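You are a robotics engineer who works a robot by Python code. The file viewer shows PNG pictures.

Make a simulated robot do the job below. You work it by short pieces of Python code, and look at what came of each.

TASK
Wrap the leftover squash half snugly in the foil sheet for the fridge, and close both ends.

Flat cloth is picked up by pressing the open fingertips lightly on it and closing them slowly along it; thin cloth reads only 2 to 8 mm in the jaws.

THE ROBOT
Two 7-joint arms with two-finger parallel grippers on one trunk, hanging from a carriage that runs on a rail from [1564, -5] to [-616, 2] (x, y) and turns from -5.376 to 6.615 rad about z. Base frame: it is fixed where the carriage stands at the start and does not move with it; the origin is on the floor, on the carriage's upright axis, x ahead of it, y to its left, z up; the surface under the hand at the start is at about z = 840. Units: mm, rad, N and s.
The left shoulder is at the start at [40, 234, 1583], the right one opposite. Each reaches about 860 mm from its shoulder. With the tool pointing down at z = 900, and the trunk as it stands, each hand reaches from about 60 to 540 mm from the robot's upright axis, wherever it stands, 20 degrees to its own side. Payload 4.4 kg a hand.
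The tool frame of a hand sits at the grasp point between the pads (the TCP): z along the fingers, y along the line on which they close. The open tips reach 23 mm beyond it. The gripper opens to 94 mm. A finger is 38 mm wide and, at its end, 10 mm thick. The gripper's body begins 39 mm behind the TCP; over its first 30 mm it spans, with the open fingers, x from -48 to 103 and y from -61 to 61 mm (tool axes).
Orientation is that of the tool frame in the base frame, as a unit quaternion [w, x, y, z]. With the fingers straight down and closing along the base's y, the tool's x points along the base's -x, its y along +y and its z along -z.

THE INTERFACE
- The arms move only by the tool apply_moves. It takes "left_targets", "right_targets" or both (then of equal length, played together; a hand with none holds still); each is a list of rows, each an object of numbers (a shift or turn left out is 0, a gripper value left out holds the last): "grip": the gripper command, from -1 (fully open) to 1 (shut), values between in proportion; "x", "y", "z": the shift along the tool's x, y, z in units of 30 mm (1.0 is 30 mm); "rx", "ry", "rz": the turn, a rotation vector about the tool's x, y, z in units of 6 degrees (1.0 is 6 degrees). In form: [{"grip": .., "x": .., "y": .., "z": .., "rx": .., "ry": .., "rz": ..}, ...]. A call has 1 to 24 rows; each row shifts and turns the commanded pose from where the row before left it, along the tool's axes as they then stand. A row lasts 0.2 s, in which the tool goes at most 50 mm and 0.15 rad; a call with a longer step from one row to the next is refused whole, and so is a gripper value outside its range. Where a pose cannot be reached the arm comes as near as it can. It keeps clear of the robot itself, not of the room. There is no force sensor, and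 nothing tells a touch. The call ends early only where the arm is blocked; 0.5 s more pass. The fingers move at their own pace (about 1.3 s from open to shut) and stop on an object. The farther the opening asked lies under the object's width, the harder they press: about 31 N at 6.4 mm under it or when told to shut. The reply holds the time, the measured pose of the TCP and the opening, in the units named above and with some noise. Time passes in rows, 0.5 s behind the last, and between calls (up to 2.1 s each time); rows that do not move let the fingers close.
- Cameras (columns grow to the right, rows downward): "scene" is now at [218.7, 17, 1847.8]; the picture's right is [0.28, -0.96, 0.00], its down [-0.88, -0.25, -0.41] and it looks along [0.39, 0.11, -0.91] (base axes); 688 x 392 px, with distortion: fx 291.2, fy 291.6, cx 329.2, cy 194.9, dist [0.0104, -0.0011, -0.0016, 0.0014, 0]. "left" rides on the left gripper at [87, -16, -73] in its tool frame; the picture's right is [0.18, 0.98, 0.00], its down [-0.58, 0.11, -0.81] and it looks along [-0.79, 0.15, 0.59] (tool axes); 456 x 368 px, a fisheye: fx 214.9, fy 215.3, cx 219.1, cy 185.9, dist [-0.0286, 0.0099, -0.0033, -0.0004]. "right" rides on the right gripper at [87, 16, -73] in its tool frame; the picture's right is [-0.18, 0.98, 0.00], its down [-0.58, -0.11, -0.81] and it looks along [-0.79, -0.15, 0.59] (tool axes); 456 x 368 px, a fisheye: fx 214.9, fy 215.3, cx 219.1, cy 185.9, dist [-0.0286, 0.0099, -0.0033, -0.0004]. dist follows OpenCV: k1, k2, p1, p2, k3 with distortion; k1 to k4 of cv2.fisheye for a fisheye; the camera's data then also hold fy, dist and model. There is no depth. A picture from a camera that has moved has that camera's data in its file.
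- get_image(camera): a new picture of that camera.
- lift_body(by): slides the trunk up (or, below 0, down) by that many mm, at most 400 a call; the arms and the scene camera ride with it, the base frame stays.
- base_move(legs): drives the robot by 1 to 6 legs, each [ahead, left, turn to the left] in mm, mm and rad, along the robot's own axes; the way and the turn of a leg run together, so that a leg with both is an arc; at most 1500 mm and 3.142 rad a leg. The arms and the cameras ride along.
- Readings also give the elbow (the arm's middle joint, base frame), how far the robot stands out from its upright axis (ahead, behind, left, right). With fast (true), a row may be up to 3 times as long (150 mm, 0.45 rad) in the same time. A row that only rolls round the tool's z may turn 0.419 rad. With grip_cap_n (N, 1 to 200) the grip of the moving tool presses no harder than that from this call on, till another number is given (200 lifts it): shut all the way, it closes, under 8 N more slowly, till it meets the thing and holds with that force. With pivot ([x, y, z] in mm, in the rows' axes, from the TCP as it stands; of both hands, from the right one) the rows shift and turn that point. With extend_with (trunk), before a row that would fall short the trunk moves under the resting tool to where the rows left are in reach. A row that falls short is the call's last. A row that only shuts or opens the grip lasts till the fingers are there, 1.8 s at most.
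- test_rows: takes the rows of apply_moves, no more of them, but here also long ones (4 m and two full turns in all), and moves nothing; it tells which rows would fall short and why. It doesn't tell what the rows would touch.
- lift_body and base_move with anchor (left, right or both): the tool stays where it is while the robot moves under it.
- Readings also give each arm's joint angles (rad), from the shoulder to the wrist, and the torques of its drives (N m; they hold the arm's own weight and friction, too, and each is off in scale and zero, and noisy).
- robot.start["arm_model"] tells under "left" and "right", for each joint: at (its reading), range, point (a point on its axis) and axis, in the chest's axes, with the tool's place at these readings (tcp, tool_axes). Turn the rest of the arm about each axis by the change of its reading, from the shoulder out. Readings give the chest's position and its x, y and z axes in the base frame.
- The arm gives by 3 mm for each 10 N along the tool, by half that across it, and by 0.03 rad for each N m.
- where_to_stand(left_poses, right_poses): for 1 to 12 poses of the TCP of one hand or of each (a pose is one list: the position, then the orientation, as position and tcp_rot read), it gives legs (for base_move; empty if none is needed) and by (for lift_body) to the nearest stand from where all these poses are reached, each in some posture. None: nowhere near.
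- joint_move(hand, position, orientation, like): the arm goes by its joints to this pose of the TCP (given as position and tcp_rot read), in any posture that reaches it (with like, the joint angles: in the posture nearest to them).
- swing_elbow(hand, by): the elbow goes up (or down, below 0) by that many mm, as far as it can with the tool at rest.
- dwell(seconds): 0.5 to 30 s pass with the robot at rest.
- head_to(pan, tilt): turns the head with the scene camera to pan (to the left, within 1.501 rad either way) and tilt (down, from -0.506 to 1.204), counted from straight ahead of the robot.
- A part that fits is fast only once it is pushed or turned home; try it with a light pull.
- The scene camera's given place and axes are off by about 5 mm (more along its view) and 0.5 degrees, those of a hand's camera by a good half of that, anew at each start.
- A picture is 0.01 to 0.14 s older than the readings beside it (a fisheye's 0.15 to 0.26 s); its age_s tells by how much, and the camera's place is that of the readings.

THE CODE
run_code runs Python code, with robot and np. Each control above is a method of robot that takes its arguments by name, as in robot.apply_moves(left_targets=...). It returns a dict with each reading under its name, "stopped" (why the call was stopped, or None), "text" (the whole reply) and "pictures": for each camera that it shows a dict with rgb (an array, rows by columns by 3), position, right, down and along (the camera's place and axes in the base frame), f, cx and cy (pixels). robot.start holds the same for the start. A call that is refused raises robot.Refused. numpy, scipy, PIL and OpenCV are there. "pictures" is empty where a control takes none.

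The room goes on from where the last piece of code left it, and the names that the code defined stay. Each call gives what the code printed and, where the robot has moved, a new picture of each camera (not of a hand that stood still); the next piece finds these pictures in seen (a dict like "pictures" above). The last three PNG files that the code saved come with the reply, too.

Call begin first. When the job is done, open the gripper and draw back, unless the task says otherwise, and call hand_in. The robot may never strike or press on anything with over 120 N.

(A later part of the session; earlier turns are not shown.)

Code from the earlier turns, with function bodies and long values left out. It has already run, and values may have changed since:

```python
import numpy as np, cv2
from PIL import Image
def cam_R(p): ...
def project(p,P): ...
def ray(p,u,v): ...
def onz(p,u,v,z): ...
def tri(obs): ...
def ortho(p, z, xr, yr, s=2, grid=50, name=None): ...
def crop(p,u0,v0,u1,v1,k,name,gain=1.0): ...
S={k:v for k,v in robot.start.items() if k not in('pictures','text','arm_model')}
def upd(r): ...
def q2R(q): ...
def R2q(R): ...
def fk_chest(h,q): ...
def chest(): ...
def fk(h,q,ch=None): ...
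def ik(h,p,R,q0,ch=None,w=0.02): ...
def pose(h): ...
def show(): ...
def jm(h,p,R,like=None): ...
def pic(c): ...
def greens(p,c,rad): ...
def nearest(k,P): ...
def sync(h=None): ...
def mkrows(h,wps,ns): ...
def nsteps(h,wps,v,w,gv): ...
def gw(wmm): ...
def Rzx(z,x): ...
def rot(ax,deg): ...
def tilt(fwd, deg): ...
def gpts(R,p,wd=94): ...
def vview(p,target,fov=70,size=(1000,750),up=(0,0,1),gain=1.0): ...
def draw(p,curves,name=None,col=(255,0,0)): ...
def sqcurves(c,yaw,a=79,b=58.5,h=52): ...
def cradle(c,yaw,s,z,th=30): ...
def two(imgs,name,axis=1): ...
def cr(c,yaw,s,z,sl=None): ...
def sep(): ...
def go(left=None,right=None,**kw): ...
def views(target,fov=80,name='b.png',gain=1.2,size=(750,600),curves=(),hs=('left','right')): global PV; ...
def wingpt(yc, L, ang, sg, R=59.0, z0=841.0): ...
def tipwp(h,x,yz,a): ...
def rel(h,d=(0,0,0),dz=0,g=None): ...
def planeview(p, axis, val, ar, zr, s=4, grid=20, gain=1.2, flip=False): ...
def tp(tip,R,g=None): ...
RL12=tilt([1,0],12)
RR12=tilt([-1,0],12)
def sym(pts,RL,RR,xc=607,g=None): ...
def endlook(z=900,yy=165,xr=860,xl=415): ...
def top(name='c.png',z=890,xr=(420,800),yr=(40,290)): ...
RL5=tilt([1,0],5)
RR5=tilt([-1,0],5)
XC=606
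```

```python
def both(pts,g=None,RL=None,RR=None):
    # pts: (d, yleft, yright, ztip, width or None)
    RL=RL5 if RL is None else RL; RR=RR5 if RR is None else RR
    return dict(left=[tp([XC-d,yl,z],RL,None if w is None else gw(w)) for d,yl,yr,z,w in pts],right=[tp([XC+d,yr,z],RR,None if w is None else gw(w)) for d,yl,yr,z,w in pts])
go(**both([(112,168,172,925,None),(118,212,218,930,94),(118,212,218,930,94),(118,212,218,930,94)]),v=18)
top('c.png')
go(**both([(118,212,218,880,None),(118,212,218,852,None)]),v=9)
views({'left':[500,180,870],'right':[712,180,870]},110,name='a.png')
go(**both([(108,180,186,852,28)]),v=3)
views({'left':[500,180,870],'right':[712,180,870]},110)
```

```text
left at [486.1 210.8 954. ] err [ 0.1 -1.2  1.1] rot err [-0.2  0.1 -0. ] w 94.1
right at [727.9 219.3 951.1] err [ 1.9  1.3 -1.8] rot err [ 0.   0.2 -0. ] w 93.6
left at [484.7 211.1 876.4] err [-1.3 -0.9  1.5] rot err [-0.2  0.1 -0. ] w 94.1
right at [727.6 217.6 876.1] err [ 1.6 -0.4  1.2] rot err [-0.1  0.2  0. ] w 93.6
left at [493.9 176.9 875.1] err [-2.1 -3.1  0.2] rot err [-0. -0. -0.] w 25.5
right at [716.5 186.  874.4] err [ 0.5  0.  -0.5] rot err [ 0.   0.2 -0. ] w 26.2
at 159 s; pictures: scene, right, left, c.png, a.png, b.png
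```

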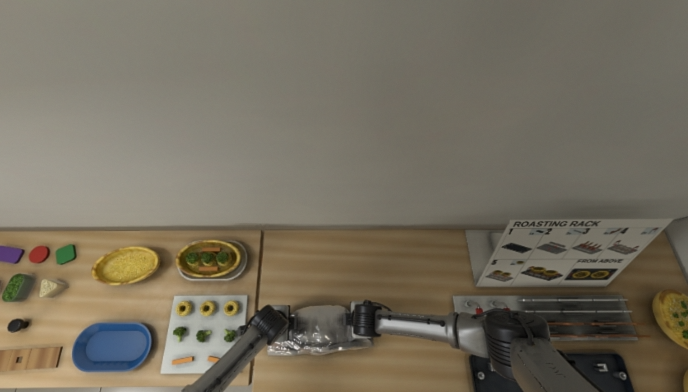

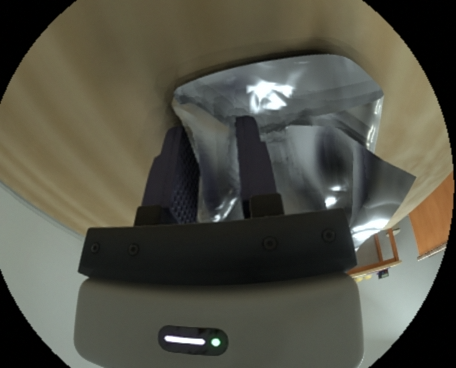

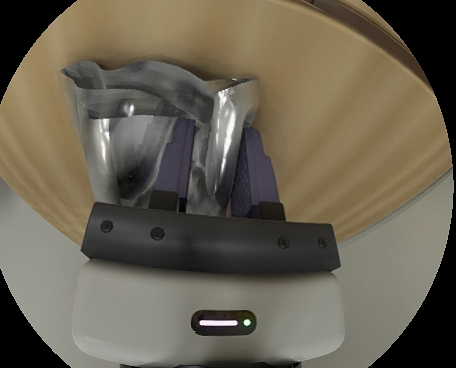

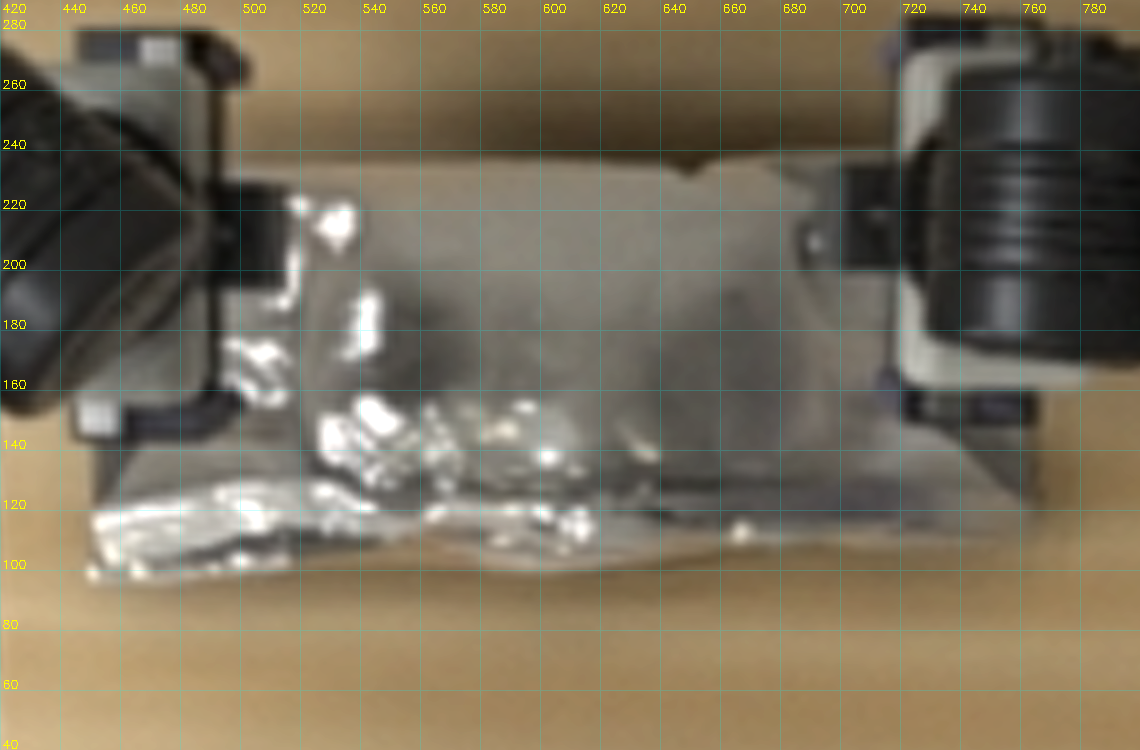

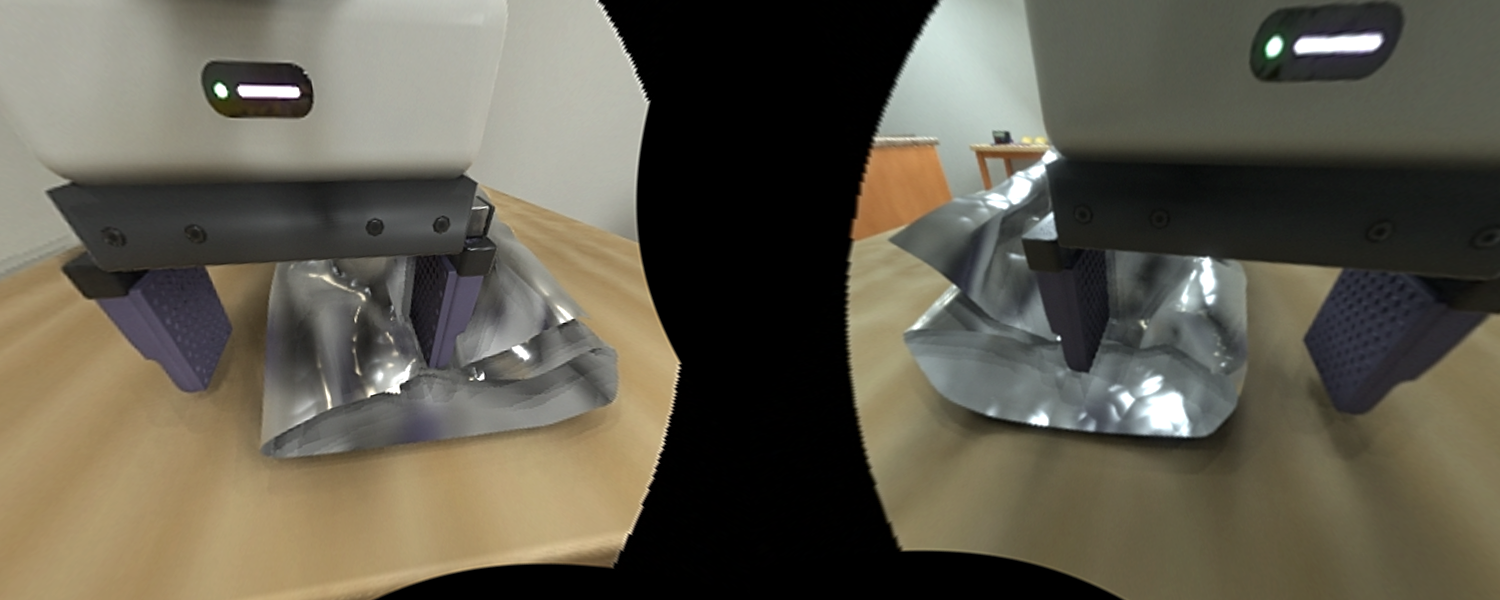

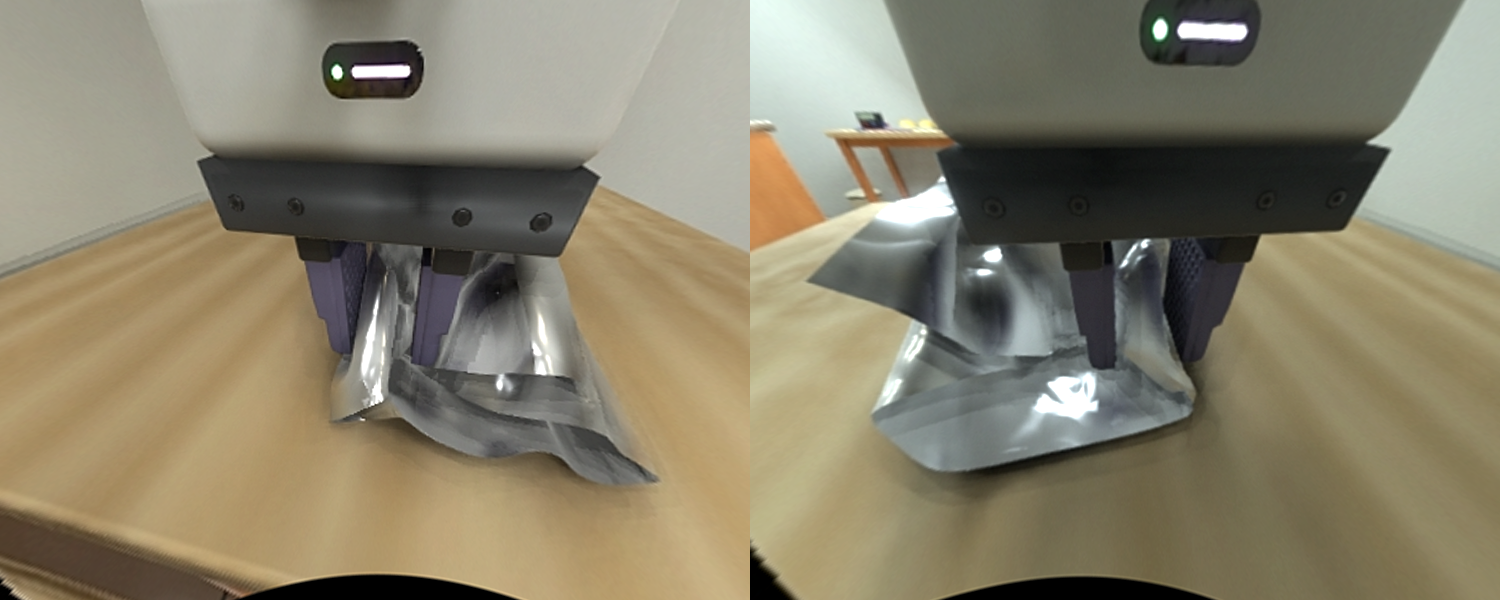

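```python
go(**both([(108,184,190,853,42)]),v=5)
go(**both([(112,184,190,945,None),(150,150,150,975,94)]),v=20)
top('c.png',z=875)
views({'left':[500,160,870],'right':[712,160,870]},80)
```

```text
left at [495.4 182.2 876.7] err [-0.6 -1.8  0.8] rot err [-0. -0. -0.] w 42.0
right at [715.8 191.4 875.7] err [-0.2  1.4 -0.2] rot err [ 0.   0.2 -0. ] w 42.4
left at [453.4 147.8 998.4] err [-0.6 -2.2  0.5] rot err [ 0.2 -0.2  0. ] w 94.2
right at [758.6 148.7 998. ] err [ 0.6 -1.3  0.1] rot err [ 0.2  0.2 -0.2] w 93.5
at 162 s; pictures: scene, right, left, c.png, b.png
```

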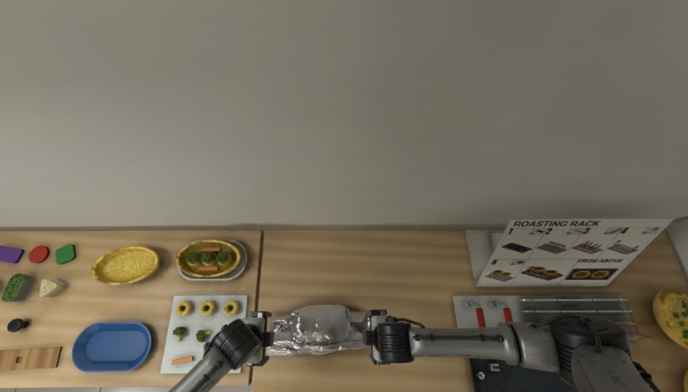

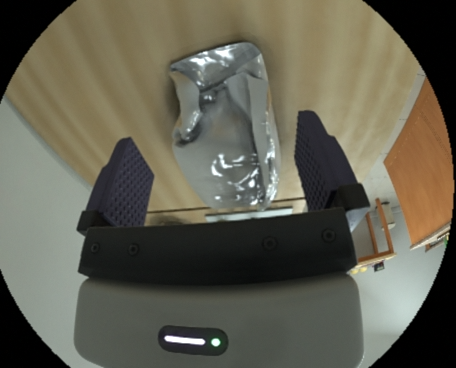

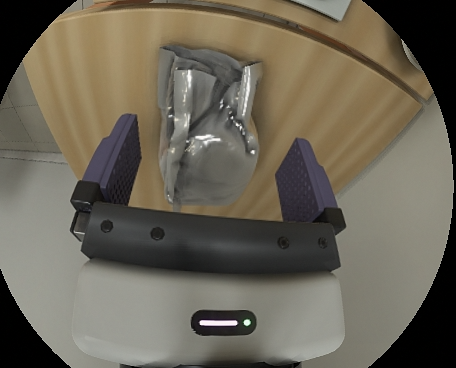

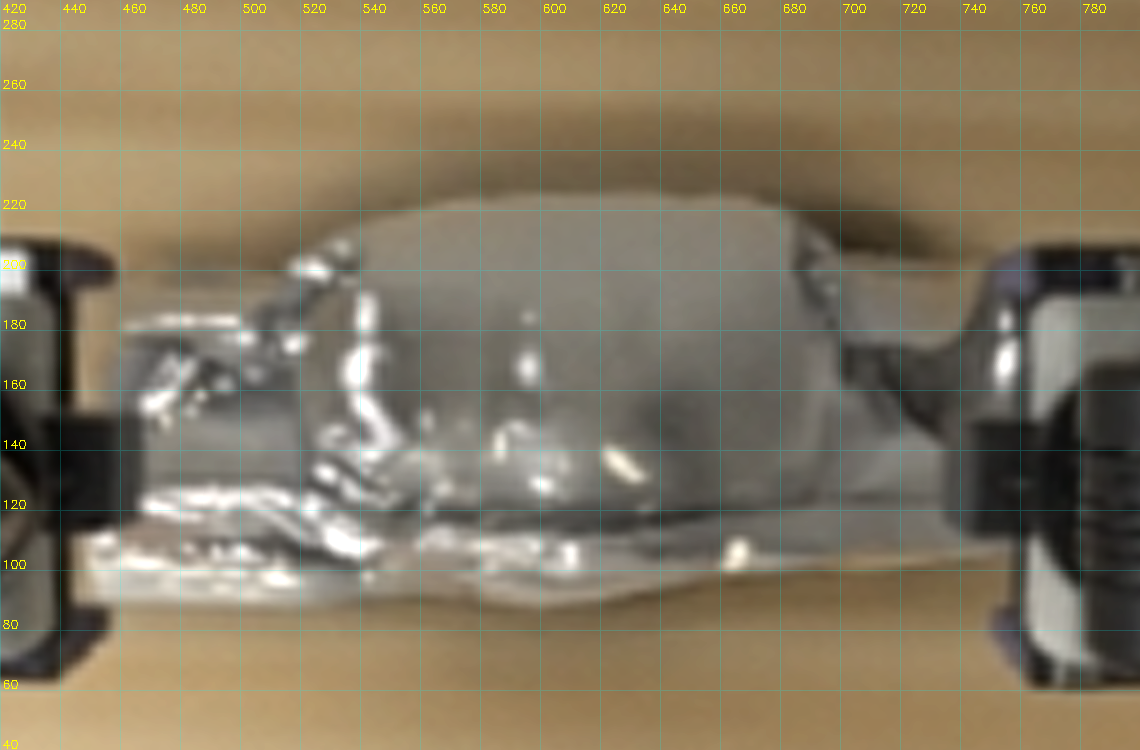

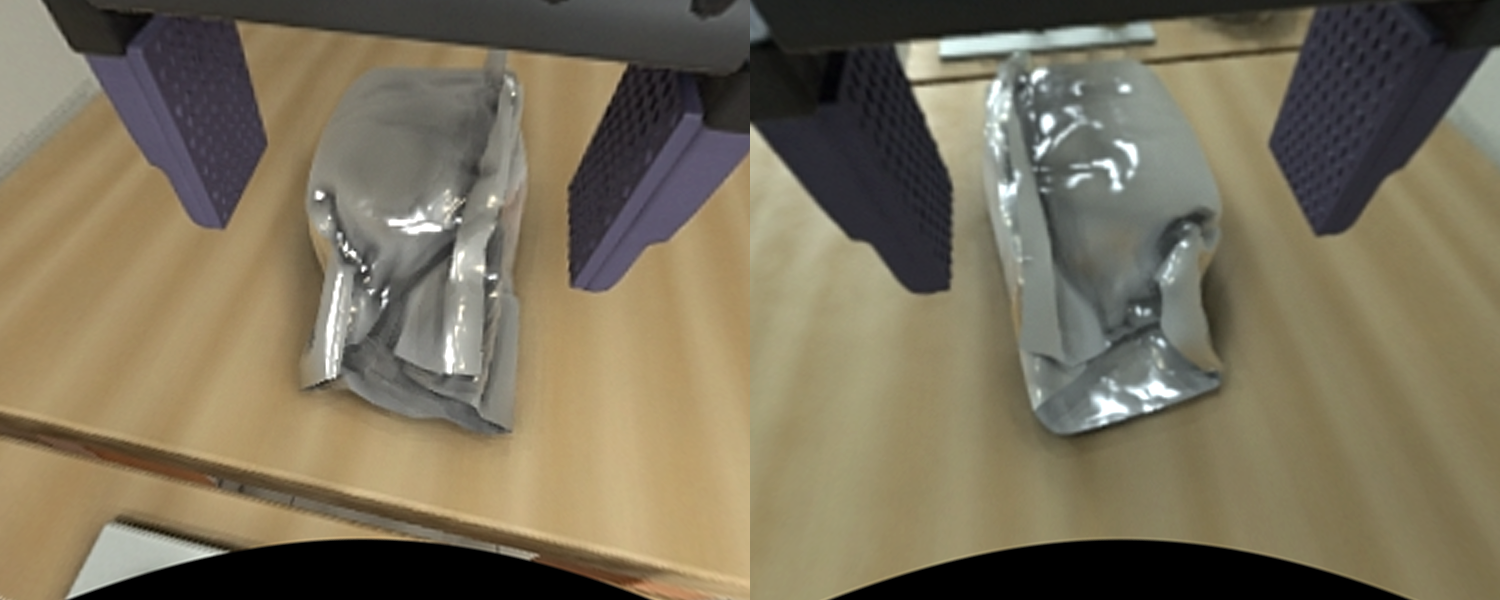

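```python
go(**both([(120,108,114,935,None)]),v=25)
go(**both([(120,108,114,880,None),(120,108,114,849,None)]),v=9)
views({'left':[500,140,870],'right':[712,140,870]},110,name='a.png')
go(**both([(110,142,148,849,32)]),v=3)
views({'left':[500,150,870],'right':[712,150,870]},110)
top('c.png',z=880)
```

```text
left at [484.3 104.4 957.3] err [ 0.3 -3.6 -0.6] rot err [ 0.2 -0.   0. ] w 94.2
right at [728.1 112.4 957.8] err [ 0.1 -1.6 -0.1] rot err [ 0.2  0.2 -0.2] w 93.5
left at [483.1 105.  873.2] err [-0.9 -3.   1.3] rot err [ 0.2 -0.2  0. ] w 94.2
right at [731.2 113.3 873.4] err [ 3.2 -0.7  1.5] rot err [ 0.2  0.2 -0.2] w 93.5
left at [492.5 140.1 872.8] err [-1.5 -1.9  0.9] rot err [-0.1 -0.  -0. ] w 30.4
right at [719.3 146.  871.8] err [ 1.3 -2.  -0.1] rot err [-0.1  0.  -0.1] w 30.8
at 169 s; pictures: scene, right, left, a.png, b.png, c.png
```

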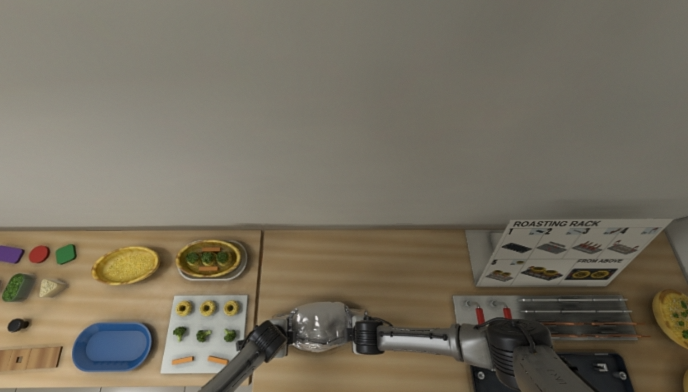

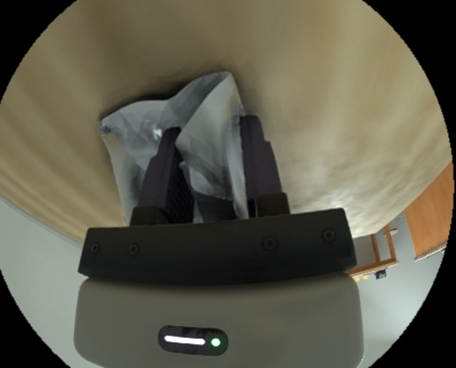

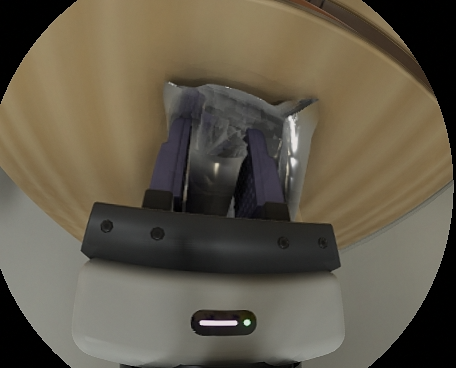

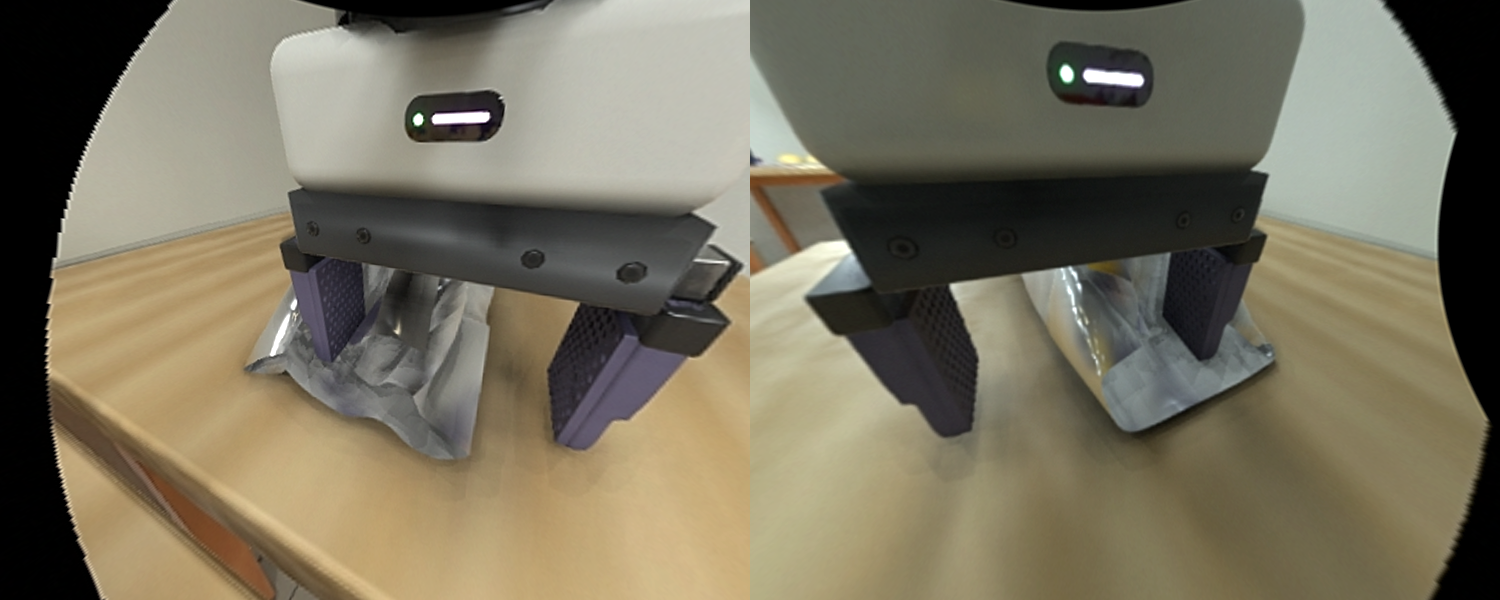

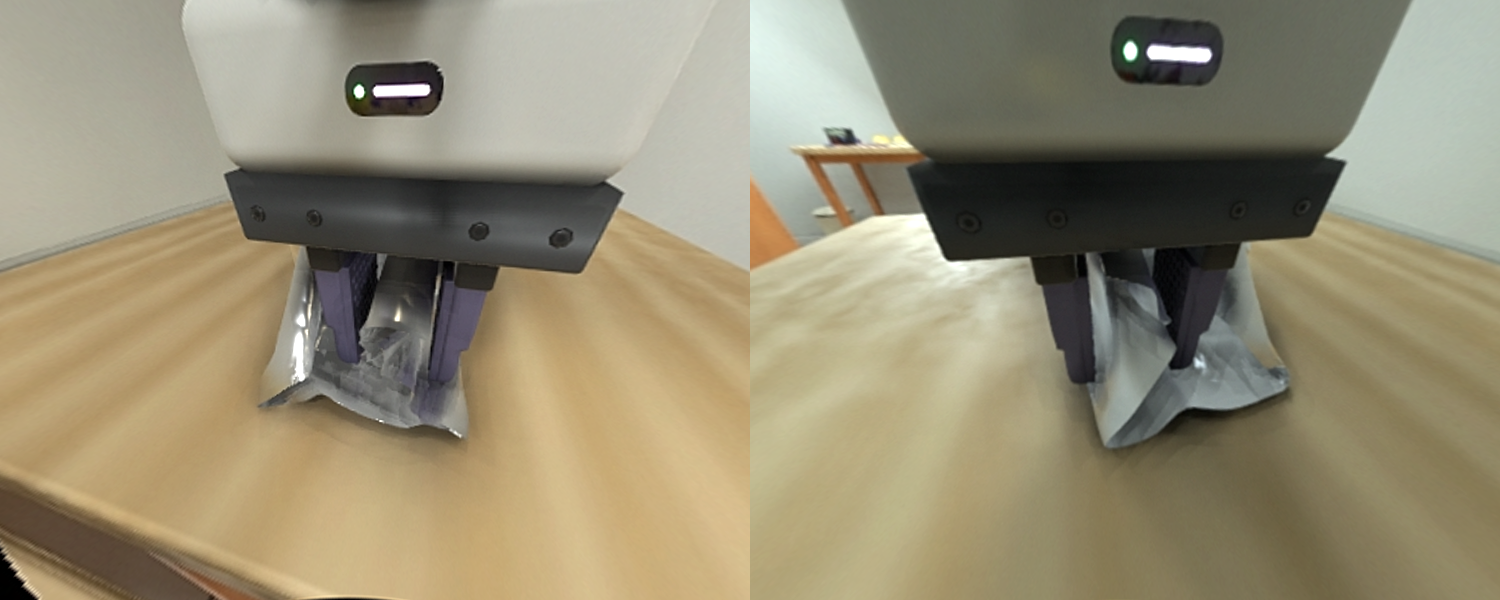

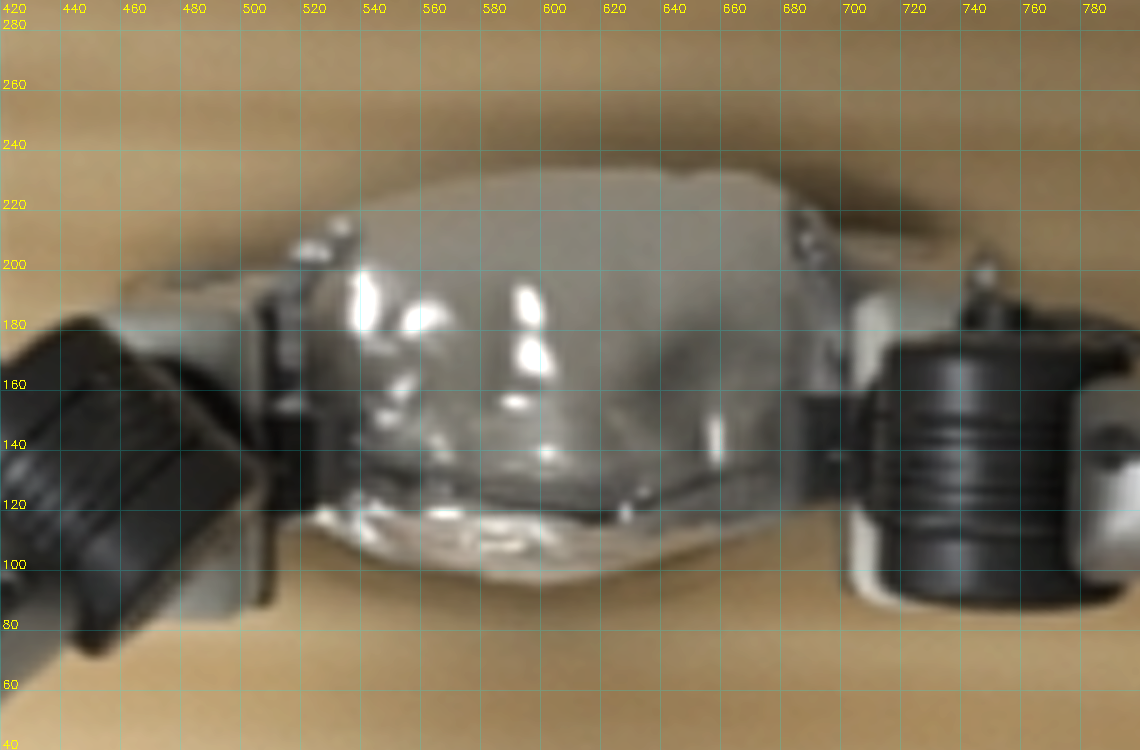

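```python
go(**both([(110,138,144,851,44)]),v=5)
go(**both([(114,138,144,935,None),(135,160,168,950,94),(135,160,168,950,94)]),v=20)
top('c.png',z=875)
views({'left':[500,160,865],'right':[712,168,865]},80)
two([ortho(PV['left'],846,(420,560),(80,260),4,grid=20),ortho(PV['right'],856,(660,800),(80,260),4,grid=20)],'a.png')
```

```text
left at [492.8 136.  875.8] err [-1.2 -2.   1.9] rot err [-0. -0. -0.] w 44.1
right at [719.8 142.9 872.7] err [ 1.8 -1.1 -1.2] rot err [-0.1  0.   0. ] w 43.7
left at [466.5 157.5 974. ] err [-2.5 -2.5  1.1] rot err [0.  0.1 0. ] w 93.5
right at [745.2 168.2 974.5] err [2.2 0.2 1.6] rot err [-0.1 -0.1 -0.1] w 93.8
at 172 s; pictures: scene, right, left, c.png, b.png, a.png
```

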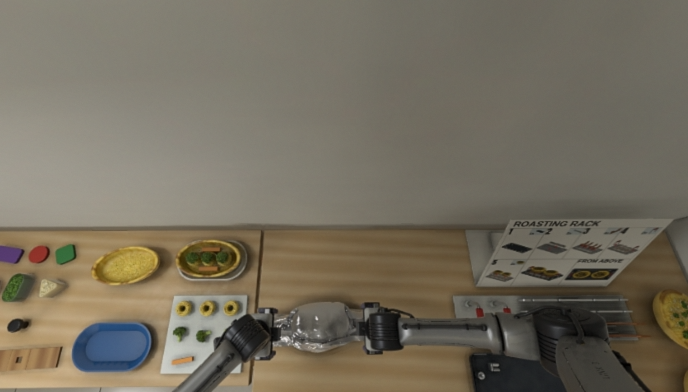

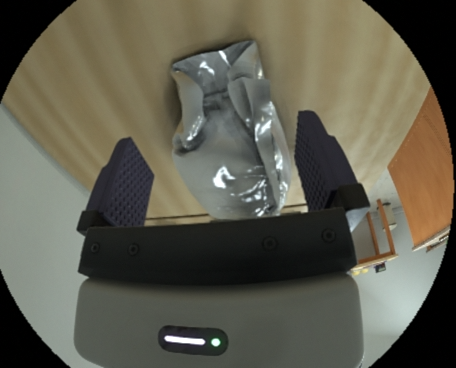

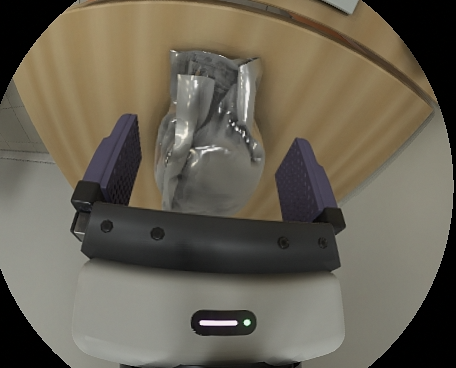

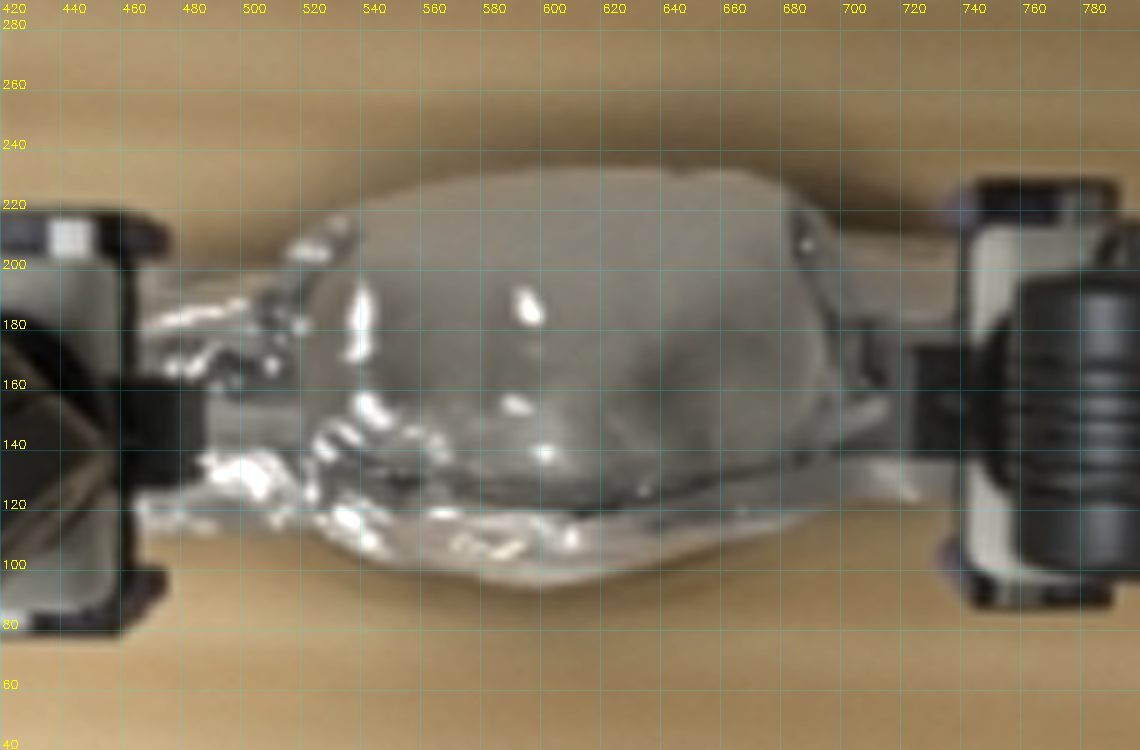

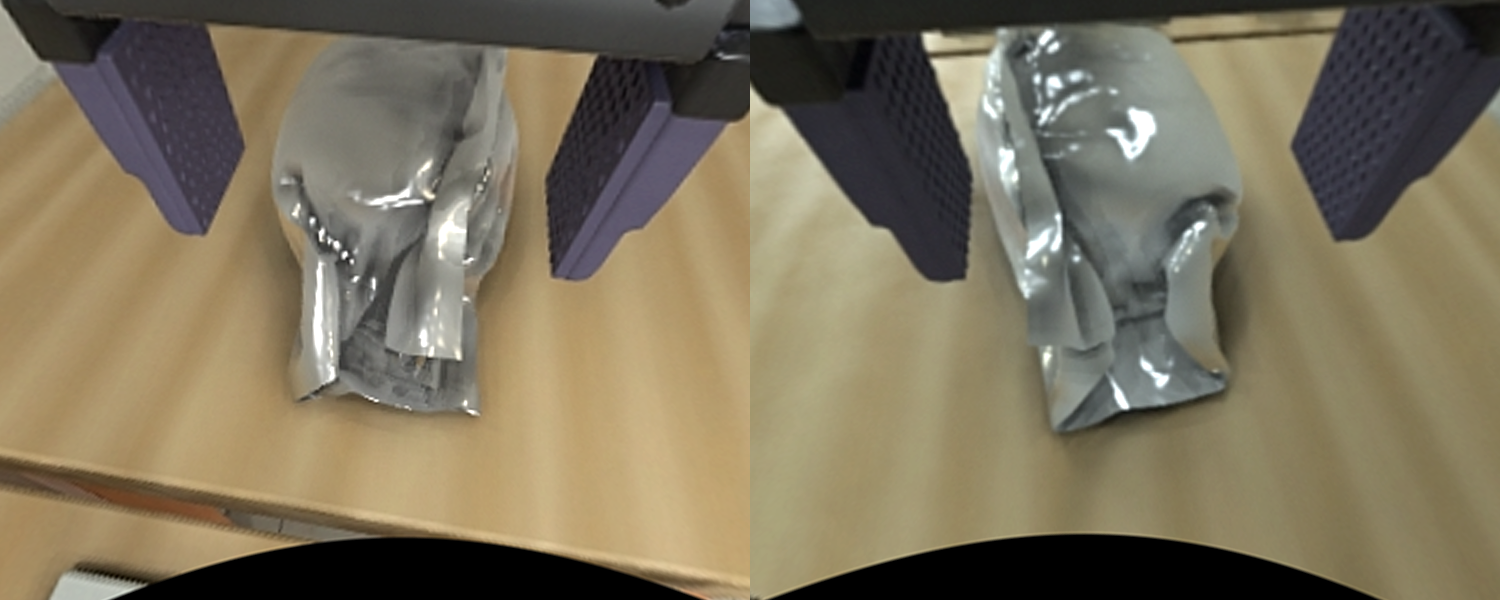

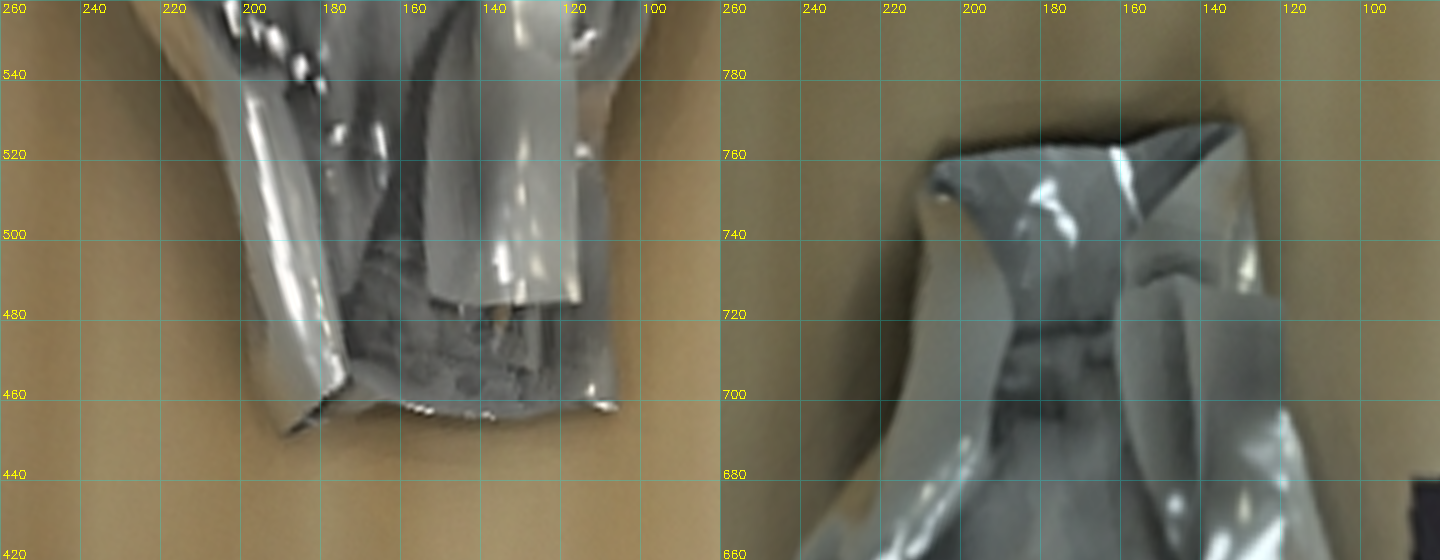

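```python
go(**both([(118,158.5,167,905,None)]),v=20)
go(**both([(118,158.5,167,860,None),(118,158.5,167,841.5,None)]),v=8)
views({'left':[500,160,865],'right':[712,168,865]},100,name='a.png')
go(**both([(113,160,167,841.8,40)]),v=3,gv=0.1)
views({'left':[500,160,865],'right':[712,168,865]},100)
```

```text
left at [485.8 155.5 926.7] err [-0.2 -3.  -1.2] rot err [0.  0.1 0. ] w 93.5
right at [728.2 167.3 928.3] err [2.2 0.3 0.4] rot err [-0.1 -0.1 -0.1] w 93.8
left at [485.2 156.1 865.6] err [-0.8 -2.4  1.2] rot err [-0.1  0.1 -0. ] w 93.5
right at [726.7 168.1 864.8] err [0.7 1.1 0.4] rot err [-0.  -0.2 -0.2] w 94.1
left at [489.5 157.7 865.5] err [-1.5 -2.3  0.8] rot err [-0.1  0.3 -0. ] w 39.0
right at [723.  164.9 864.1] err [ 2.  -2.1 -0.6] rot err [-0.  -0.2 -0.1] w 38.8
at 186 s; pictures: scene, right, left, a.png, b.png
```

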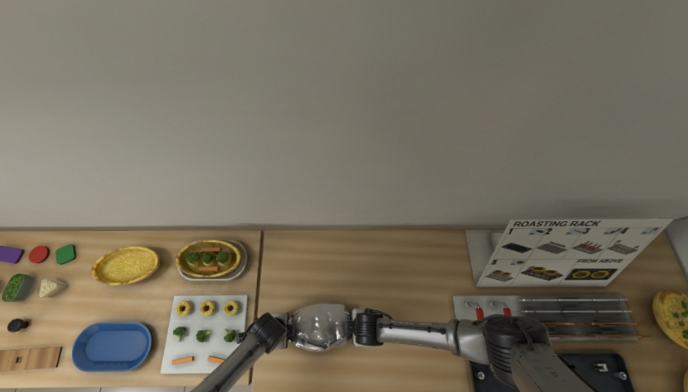

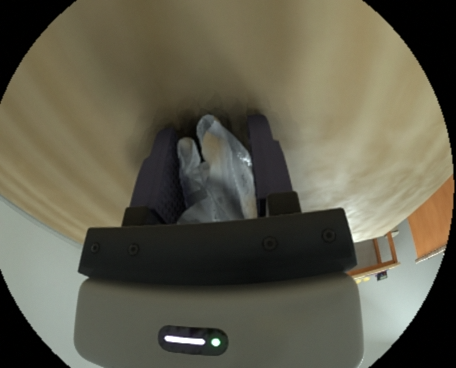

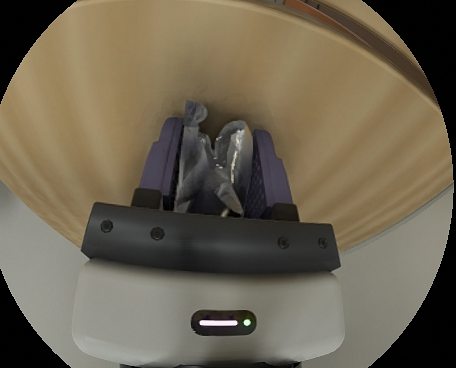

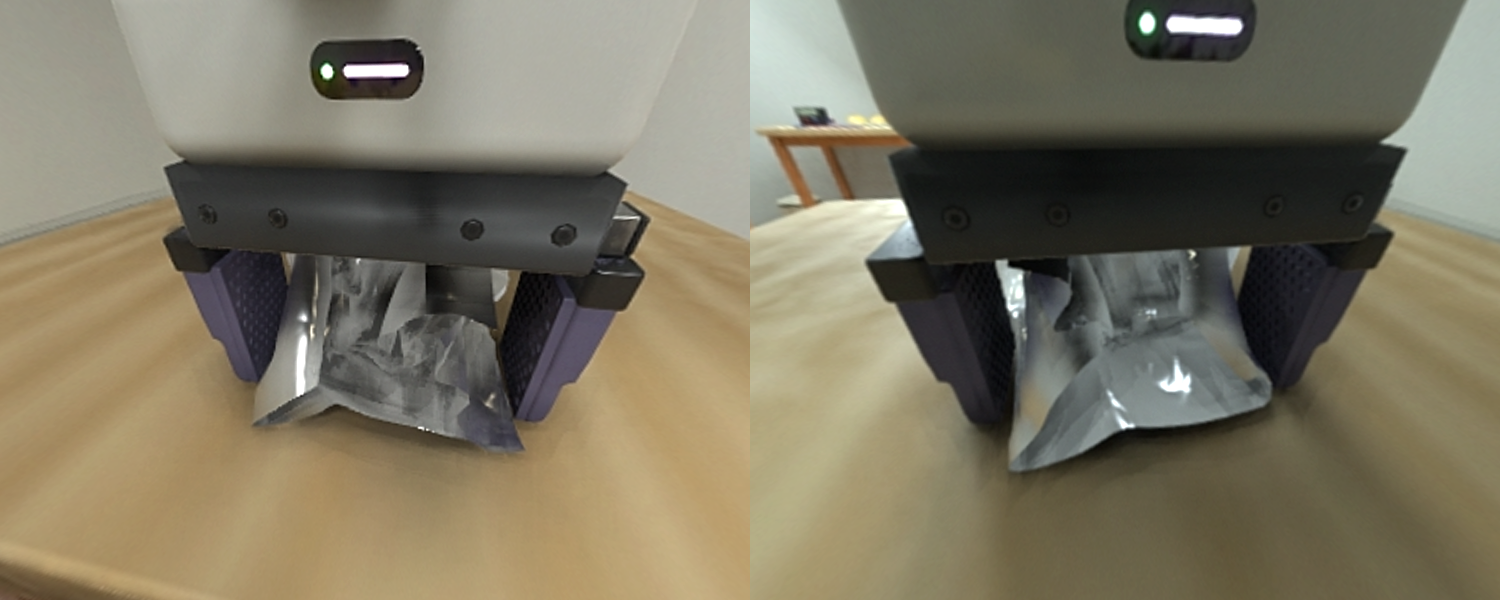

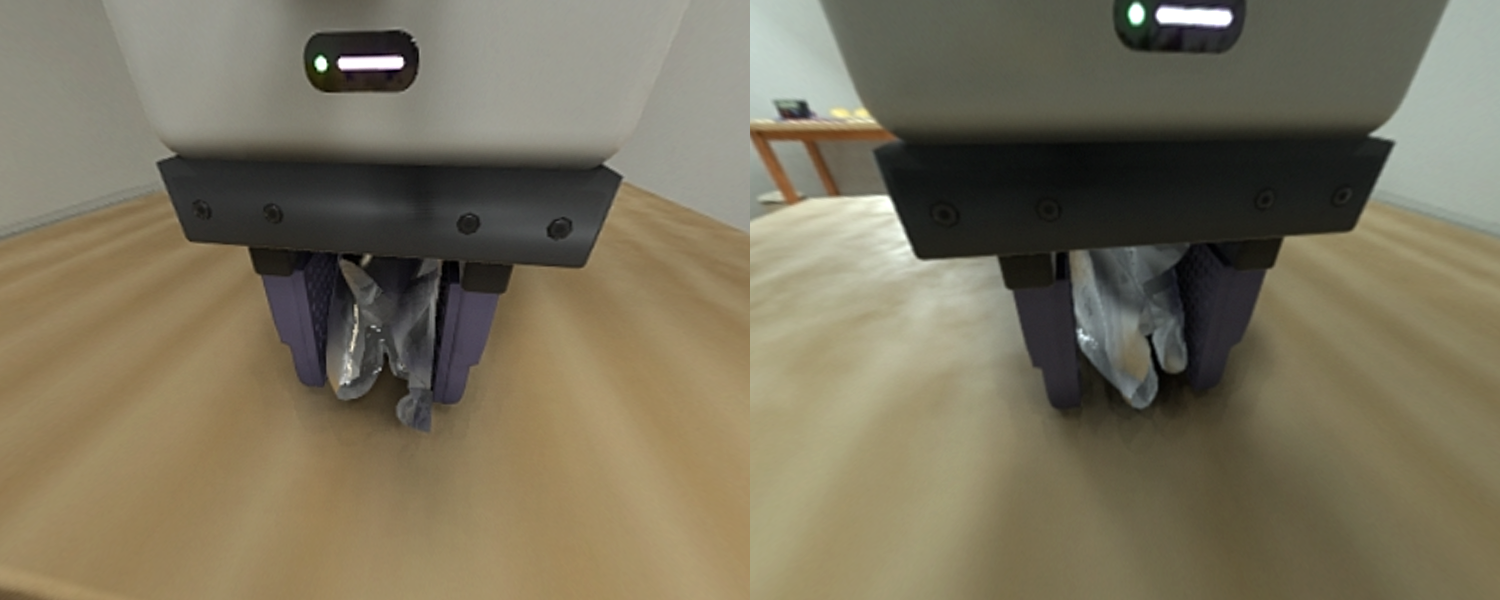

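```python
go(**both([(105,160,168,843,10)]),v=2,gv=0.1)
go(left=[rel('left',g=1)],right=[rel('right',g=1)])
views({'left':[500,160,865],'right':[712,168,865]},80)
top('c.png',z=885)
```

```text
left at [497.5 158.  866.1] err [-1.5 -2.   0.2] rot err [-0.1  0.3  0.1] w 8.7
right at [714.1 165.6 865.9] err [ 1.1 -2.4 -0. ] rot err [-0.  -0.1  0. ] w 9.4
left at [497.9 157.7 866.5] err [-1.1 -2.3  0.6] rot err [-0.1  0.2  0.1] w 2.4
right at [714.  165.7 866. ] err [ 1.  -2.3  0.1] rot err [-0.  -0.1  0. ] w 2.7
at 193 s; pictures: scene, right, left, b.png, c.png
```

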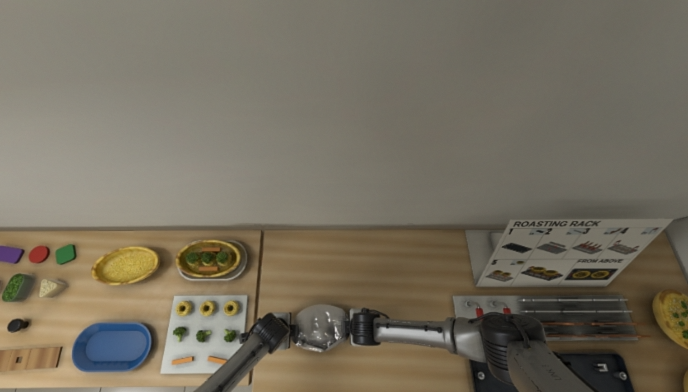

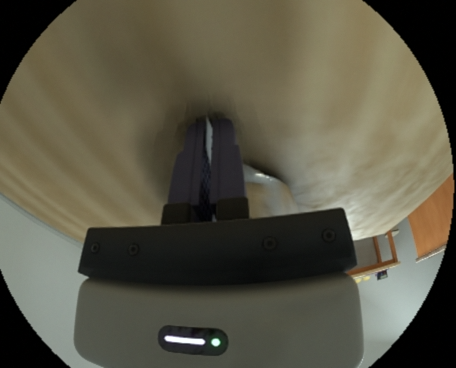

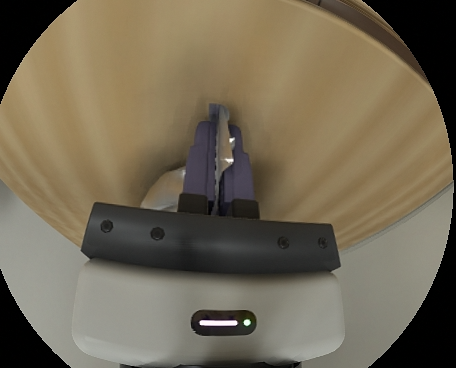

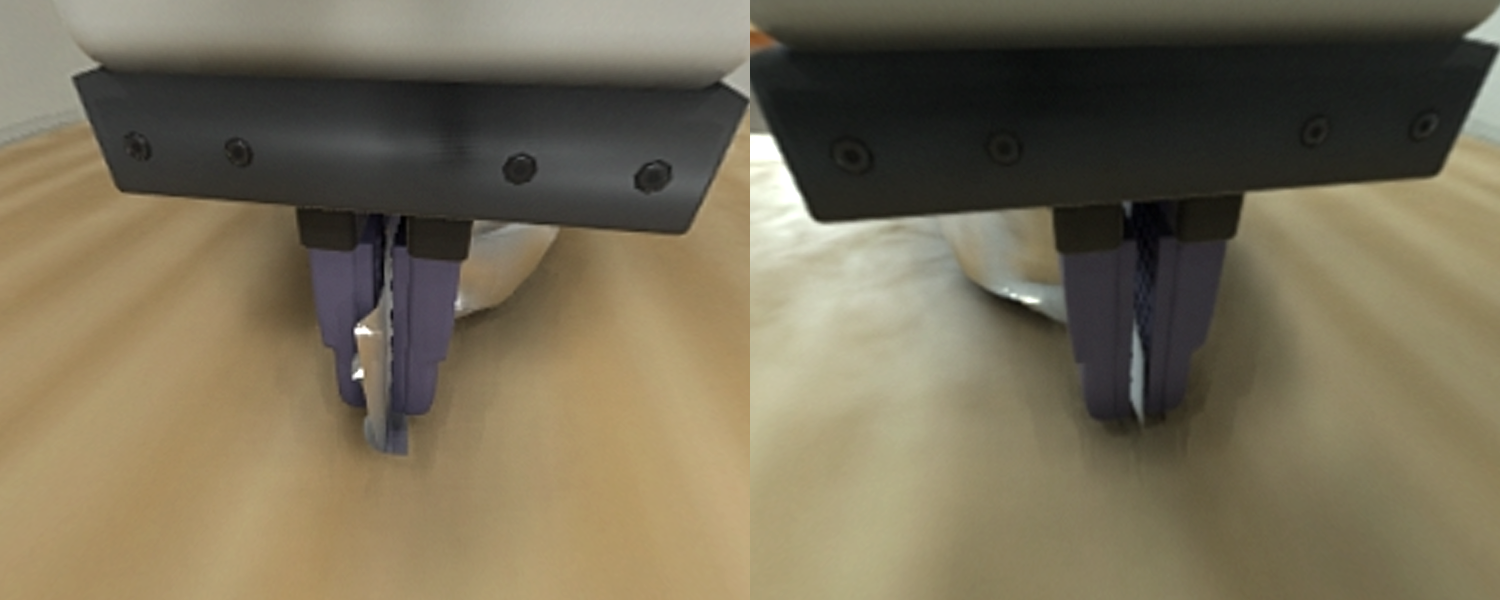

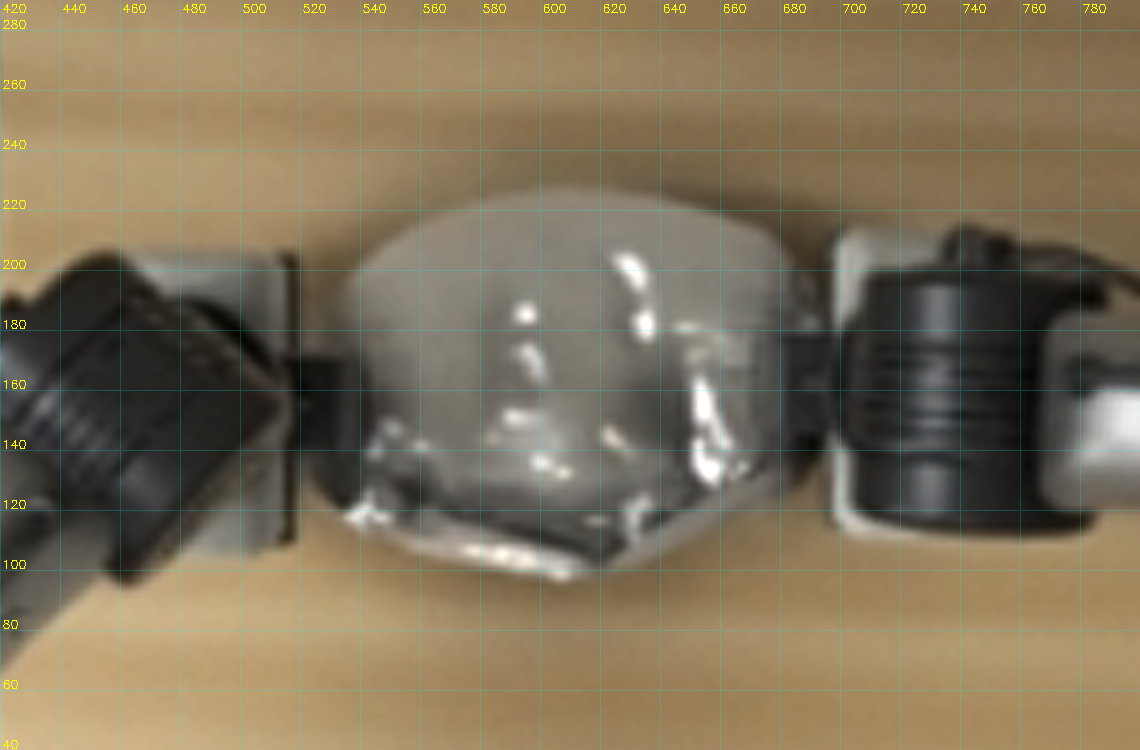

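```python
go(**both([(105,160,168,844,30)]),v=2,gv=0.2)
go(**both([(125,160,168,855,50),(150,160,168,940,94)]),v=14)
views({'left':[520,160,870],'right':[692,168,870]},70,name='a.png')
go(left=[([425,162,935],tilt([1,0],28))],right=[([800,168,895],tilt([-1,0],36))],v=30,w=0.14)
views({'left':[520,160,870],'right':[692,168,870]},55)
top('c.png',z=885)
```

```text
left at [498.6 156.5 865.3] err [-0.4 -3.5 -1.6] rot err [-0.1  0.2  0.1] w 30.4
right at [715.9 167.7 866.5] err [ 2.9 -0.3 -0.4] rot err [-0.  -0.1  0. ] w 29.9
left at [452.5 157.8 963.2] err [-1.5 -2.2  0.3] rot err [-0.   0.3  0.1] w 94.0
right at [759.4 167.1 961.6] err [ 1.4 -0.9 -1.3] rot err [ 0.2 -0.1 -0. ] w 93.9
left at [425.1 159.3 936.3] err [ 0.1 -2.7  1.3] rot err [-0.1  0.1  0.1] w 94.0
right at [802.8 168.9 894.2] err [ 2.8  0.9 -0.8] rot err [-0.1  0.1 -0.1] w 93.9
at 199 s; pictures: scene, right, left, a.png, b.png, c.png
```

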